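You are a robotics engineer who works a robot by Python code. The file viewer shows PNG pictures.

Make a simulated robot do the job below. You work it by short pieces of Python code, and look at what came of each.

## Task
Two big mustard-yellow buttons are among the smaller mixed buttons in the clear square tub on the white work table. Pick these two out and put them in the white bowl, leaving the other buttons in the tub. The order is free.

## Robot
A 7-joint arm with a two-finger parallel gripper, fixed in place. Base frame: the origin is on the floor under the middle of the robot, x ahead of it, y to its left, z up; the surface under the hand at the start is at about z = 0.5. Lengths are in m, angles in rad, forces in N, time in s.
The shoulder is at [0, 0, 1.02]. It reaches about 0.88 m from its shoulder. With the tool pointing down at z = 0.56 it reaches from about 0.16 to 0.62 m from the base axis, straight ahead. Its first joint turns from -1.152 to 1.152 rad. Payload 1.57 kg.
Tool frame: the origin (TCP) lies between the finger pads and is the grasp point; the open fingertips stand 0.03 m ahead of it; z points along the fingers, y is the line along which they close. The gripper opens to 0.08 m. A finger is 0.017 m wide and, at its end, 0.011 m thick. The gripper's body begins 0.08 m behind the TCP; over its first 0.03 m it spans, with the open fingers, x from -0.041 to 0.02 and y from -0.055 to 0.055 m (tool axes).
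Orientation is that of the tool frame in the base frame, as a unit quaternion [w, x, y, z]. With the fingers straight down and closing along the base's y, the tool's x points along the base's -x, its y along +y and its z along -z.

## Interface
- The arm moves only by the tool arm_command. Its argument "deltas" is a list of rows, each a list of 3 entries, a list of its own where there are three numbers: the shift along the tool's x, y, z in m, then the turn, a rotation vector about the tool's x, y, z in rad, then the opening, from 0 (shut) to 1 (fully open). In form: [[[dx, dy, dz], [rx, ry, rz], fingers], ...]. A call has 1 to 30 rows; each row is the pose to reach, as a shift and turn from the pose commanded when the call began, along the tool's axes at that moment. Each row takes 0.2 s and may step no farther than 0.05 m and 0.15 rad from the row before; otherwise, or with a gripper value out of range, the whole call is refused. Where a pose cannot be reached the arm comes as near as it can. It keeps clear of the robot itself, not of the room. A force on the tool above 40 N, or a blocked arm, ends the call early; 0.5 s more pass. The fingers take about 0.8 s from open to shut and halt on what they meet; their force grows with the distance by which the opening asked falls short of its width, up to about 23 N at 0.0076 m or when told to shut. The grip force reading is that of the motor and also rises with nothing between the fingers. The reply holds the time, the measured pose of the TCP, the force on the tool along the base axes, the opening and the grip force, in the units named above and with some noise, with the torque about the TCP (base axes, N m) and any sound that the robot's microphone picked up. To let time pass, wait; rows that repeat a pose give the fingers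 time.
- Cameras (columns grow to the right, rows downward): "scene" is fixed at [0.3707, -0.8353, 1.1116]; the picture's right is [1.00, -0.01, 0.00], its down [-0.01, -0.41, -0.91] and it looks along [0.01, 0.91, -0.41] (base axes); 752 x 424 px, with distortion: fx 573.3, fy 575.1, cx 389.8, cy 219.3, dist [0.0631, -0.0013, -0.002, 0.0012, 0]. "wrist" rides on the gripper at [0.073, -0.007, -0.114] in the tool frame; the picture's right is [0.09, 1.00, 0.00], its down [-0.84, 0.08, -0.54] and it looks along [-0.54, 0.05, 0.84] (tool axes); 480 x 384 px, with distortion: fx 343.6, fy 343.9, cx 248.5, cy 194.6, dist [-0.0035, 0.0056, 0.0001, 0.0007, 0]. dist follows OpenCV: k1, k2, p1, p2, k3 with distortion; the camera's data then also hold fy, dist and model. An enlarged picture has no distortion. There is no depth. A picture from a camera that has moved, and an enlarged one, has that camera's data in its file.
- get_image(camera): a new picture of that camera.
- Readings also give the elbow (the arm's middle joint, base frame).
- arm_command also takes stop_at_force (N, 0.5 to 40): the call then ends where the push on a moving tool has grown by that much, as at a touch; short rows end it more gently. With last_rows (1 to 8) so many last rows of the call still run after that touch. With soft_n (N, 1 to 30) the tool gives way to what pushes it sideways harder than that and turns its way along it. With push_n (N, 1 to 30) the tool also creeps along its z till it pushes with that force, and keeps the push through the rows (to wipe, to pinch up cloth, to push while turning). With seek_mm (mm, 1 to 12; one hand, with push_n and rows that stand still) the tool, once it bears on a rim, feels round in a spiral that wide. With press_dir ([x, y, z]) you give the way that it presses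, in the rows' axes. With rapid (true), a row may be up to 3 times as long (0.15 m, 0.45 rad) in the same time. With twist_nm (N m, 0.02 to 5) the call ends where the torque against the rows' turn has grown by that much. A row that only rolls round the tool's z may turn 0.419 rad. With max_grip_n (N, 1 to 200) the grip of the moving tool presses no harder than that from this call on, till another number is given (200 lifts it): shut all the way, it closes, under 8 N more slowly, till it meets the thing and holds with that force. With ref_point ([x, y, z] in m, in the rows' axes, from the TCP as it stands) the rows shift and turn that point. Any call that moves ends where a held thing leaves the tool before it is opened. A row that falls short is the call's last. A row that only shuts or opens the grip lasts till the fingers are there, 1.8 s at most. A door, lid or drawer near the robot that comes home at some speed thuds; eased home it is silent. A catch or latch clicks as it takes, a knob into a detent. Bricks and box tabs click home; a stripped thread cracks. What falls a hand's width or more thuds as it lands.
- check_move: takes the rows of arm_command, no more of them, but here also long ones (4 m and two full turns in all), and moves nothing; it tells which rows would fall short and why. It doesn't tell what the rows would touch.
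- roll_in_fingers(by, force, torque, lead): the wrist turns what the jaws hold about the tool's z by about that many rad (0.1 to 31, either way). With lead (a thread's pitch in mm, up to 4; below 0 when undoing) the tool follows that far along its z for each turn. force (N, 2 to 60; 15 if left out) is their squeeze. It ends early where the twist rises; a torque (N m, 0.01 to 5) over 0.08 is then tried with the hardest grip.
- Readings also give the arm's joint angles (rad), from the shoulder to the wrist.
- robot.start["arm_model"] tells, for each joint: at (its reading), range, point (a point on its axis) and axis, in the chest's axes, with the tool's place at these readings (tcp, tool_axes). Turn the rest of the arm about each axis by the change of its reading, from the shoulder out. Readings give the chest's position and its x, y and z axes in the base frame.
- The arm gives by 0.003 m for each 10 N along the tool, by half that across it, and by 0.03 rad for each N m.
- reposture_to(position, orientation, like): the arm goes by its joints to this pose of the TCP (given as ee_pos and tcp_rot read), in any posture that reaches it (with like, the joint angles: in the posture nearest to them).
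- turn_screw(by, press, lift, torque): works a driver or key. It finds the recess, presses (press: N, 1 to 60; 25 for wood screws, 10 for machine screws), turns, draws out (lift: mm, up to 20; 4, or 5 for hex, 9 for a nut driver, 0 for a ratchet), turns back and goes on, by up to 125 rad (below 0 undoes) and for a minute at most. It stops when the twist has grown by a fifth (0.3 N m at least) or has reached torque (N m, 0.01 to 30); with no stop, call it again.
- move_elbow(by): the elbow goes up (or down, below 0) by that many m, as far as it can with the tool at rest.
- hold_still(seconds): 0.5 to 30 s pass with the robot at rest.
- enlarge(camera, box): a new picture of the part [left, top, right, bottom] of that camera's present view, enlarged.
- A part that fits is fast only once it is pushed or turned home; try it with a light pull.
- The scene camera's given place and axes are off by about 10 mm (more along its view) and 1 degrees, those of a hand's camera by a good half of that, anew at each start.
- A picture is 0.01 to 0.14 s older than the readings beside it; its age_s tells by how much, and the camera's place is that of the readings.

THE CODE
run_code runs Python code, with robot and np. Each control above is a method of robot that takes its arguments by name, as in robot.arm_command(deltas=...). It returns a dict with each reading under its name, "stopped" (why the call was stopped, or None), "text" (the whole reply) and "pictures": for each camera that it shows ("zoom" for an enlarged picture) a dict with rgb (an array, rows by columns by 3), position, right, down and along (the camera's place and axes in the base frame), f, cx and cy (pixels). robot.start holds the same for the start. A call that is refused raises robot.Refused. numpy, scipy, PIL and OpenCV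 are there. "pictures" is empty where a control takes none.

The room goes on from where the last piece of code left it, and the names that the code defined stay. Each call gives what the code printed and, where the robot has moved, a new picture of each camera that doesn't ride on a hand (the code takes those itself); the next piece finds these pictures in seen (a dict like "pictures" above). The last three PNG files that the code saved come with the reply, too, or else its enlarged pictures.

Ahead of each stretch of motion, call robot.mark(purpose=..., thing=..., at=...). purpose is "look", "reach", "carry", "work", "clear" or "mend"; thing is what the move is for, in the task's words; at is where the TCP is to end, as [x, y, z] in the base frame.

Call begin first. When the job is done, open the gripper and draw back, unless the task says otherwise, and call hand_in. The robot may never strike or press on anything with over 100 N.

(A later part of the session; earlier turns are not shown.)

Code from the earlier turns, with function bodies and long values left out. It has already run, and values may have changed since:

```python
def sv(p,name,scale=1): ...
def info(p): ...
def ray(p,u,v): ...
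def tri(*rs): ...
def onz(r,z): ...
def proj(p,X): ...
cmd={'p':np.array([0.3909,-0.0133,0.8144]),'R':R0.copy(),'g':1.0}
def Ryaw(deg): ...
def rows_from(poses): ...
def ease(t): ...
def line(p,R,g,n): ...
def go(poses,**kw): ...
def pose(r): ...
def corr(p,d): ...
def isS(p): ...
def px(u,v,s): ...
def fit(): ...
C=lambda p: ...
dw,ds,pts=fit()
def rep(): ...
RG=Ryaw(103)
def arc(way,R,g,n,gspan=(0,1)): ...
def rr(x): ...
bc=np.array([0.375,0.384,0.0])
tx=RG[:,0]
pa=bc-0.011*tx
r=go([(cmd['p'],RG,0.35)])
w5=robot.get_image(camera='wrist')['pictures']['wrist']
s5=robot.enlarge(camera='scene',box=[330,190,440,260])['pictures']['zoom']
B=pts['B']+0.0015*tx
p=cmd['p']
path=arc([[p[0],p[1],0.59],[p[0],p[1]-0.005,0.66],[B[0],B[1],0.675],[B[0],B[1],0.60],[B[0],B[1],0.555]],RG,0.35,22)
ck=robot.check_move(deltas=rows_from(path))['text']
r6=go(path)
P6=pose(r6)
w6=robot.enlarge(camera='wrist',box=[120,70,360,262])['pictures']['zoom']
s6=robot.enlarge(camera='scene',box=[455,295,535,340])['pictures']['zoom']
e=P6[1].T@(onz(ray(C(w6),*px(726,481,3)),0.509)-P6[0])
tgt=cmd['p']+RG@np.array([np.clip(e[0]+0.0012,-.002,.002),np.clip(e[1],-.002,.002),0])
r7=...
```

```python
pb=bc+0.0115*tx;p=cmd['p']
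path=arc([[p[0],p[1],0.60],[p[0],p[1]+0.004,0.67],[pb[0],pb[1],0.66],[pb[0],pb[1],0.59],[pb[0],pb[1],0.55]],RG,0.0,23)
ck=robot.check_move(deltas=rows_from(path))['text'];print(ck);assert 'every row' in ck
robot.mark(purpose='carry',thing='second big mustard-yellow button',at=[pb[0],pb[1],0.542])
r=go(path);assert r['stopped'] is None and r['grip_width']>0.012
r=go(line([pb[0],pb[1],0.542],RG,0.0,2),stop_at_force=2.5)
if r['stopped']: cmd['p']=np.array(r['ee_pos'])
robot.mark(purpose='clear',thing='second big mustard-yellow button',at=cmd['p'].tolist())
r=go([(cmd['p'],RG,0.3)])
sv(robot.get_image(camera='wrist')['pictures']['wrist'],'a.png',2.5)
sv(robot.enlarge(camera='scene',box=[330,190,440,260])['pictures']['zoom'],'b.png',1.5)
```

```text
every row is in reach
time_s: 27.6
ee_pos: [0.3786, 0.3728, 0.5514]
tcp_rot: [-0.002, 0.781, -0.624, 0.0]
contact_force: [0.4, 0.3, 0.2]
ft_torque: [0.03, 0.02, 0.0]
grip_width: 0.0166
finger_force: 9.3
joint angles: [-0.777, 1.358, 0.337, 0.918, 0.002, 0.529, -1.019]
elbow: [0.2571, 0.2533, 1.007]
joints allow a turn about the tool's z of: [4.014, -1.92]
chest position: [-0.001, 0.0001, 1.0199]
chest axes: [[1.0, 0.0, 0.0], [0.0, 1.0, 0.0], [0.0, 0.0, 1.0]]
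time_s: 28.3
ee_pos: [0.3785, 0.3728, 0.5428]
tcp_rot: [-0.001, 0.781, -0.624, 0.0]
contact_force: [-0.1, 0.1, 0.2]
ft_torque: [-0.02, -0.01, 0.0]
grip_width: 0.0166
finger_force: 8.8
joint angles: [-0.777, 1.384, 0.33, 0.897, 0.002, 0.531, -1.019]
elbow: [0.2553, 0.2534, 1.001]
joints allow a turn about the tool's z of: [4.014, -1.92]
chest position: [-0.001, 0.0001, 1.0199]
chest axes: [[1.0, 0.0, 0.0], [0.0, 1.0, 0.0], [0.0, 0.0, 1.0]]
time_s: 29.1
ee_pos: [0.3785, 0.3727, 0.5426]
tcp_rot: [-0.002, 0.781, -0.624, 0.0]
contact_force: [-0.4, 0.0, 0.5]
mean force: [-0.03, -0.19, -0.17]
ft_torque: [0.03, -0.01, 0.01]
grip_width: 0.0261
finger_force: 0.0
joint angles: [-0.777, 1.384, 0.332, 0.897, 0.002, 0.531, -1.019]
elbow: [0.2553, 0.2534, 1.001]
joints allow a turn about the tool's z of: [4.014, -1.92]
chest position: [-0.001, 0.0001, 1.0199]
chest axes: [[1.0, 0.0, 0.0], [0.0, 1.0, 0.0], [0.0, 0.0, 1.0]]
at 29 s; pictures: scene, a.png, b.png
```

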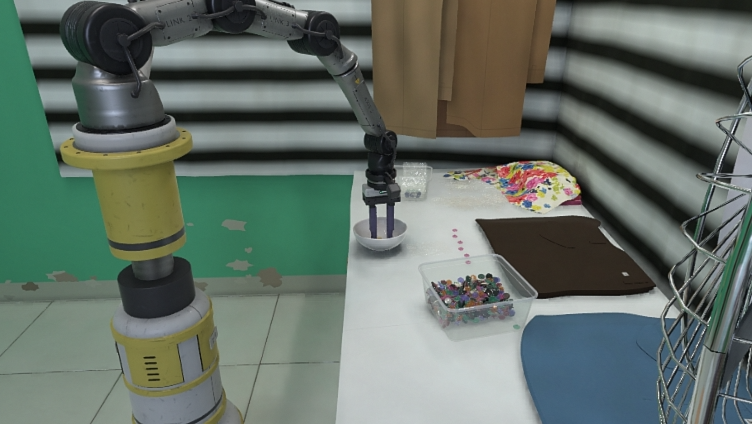

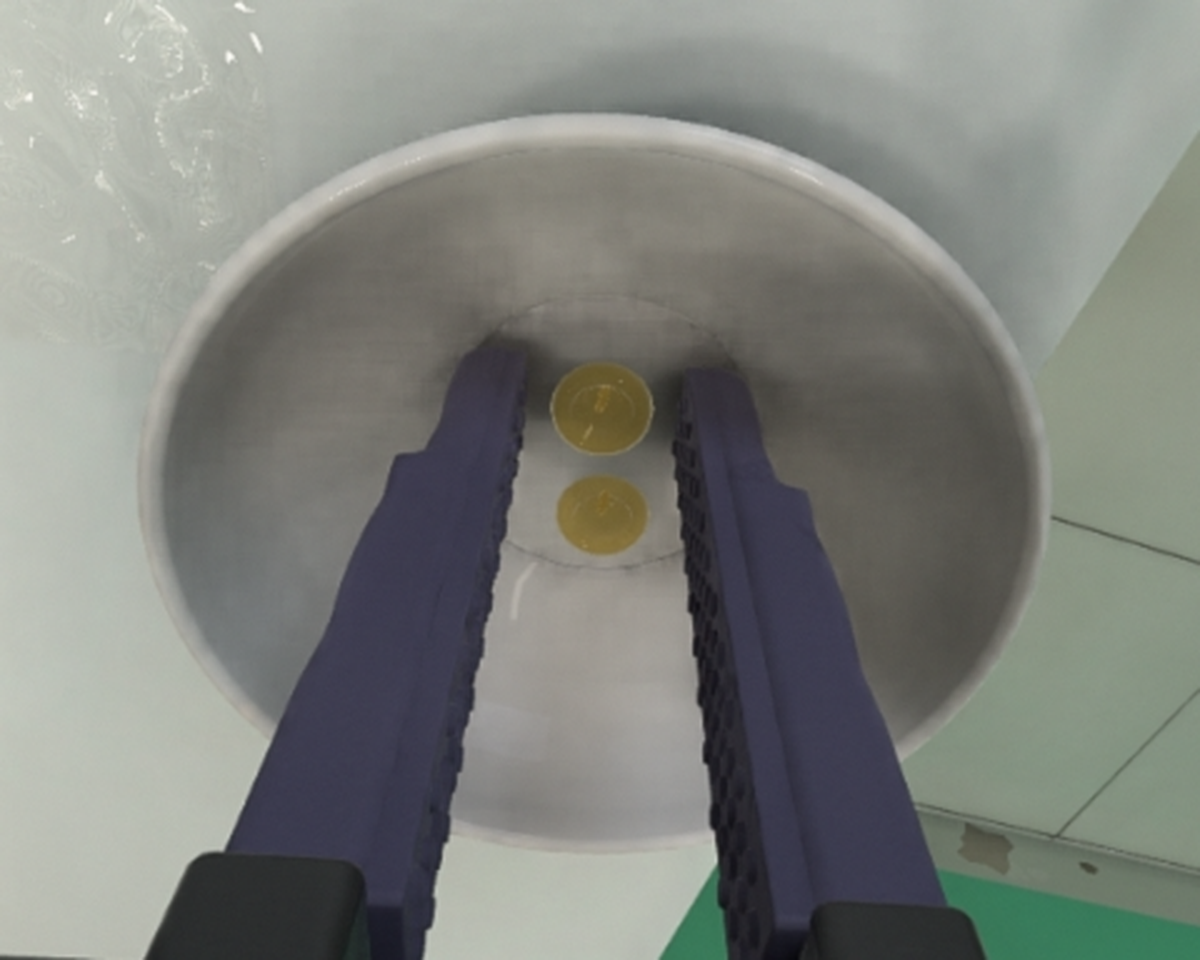

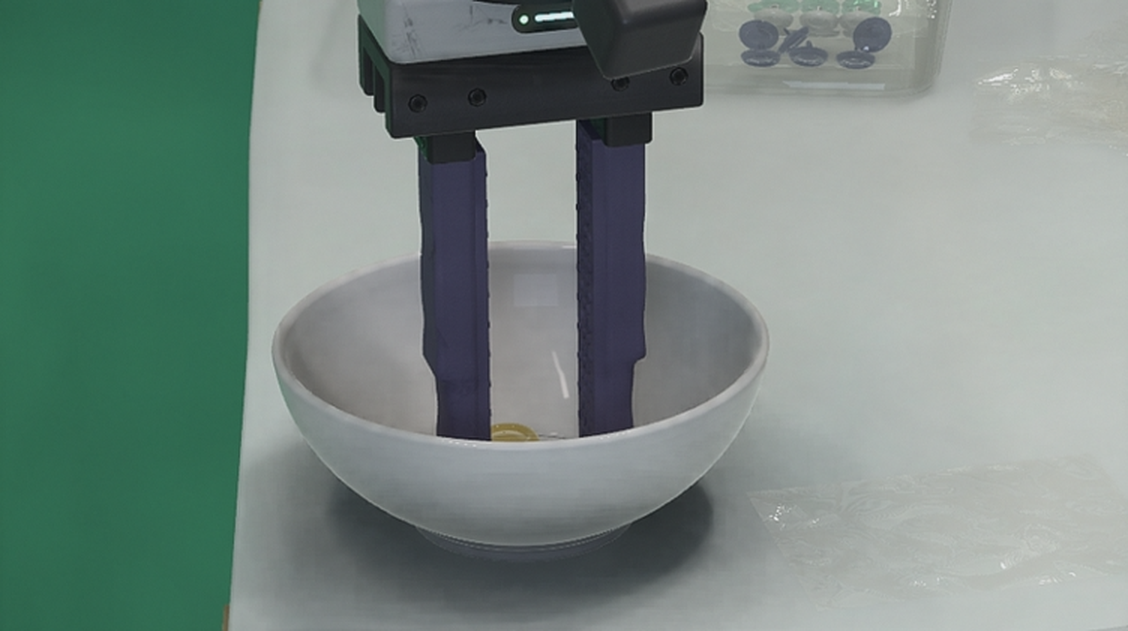

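```python
p=cmd['p'].copy()
robot.mark(purpose='clear',thing='white bowl',at=[p[0],p[1],0.70])
r=go(arc([[p[0],p[1],0.62],[p[0],p[1],0.70]],RG,1.0,9,gspan=(0.3,1)))
sv(robot.get_image(camera='wrist')['pictures']['wrist'],'a.png',2)
sv(robot.enlarge(camera='scene',box=[405,240,550,350])['pictures']['zoom'],'b.png')
```

```text
time_s: 31.3
ee_pos: [0.3778, 0.3736, 0.6997]
tcp_rot: [-0.003, 0.782, -0.623, 0.0]
contact_force: [0.3, -0.8, -0.6]
ft_torque: [0.01, 0.01, 0.0]
grip_width: 0.0796
finger_force: 0.1
joint angles: [-0.78, 0.963, 0.372, 1.189, 0.0, 0.613, -1.016]
elbow: [0.2412, 0.2358, 1.1378]
joints allow a turn about the tool's z of: [4.014, -1.92]
chest position: [-0.001, 0.0001, 1.0199]
chest axes: [[1.0, 0.0, 0.0], [0.0, 1.0, 0.0], [0.0, 0.0, 1.0]]
at 31 s; pictures: scene, a.png, b.png
```

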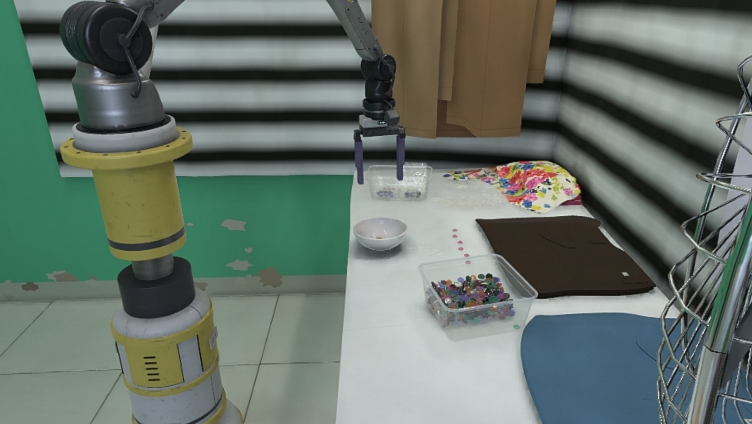

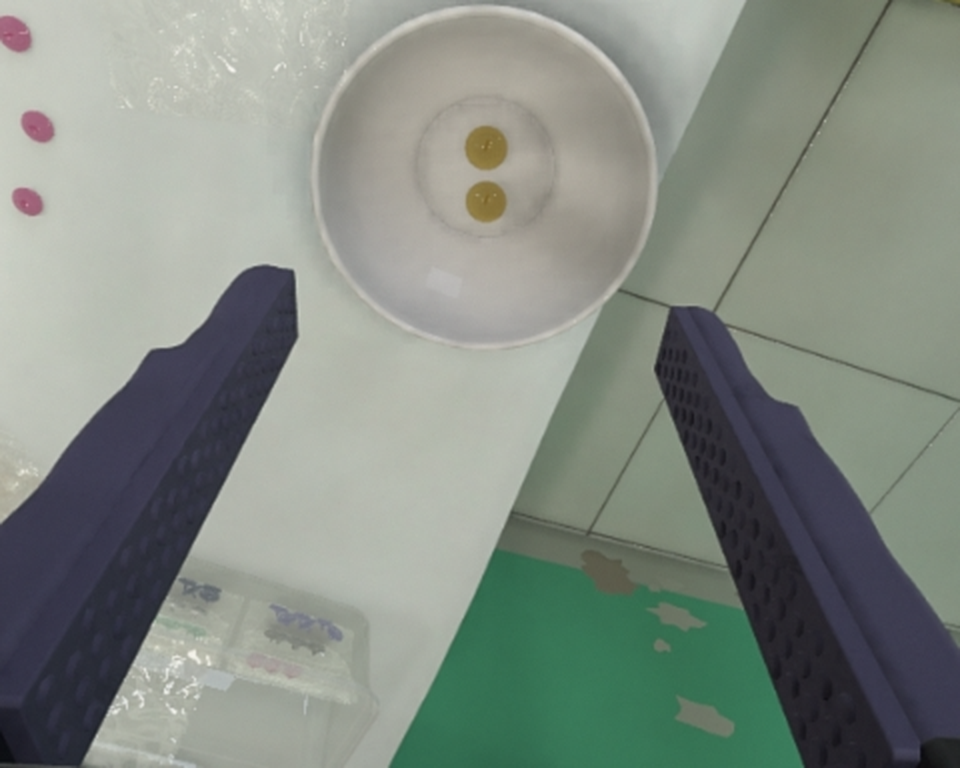

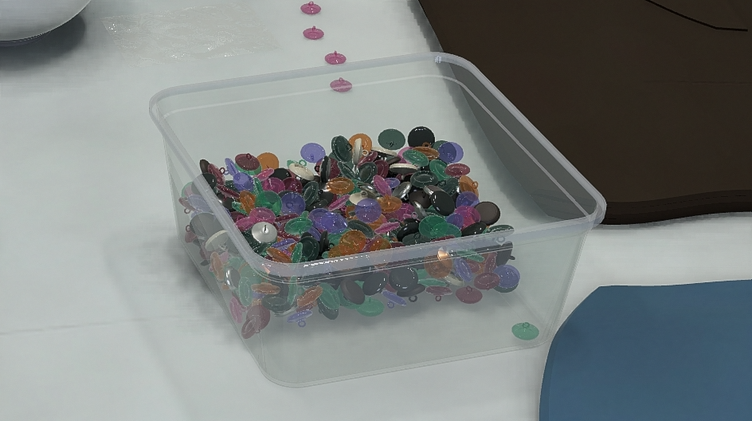

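Request:
hand_in()

```text
Handed in.
```

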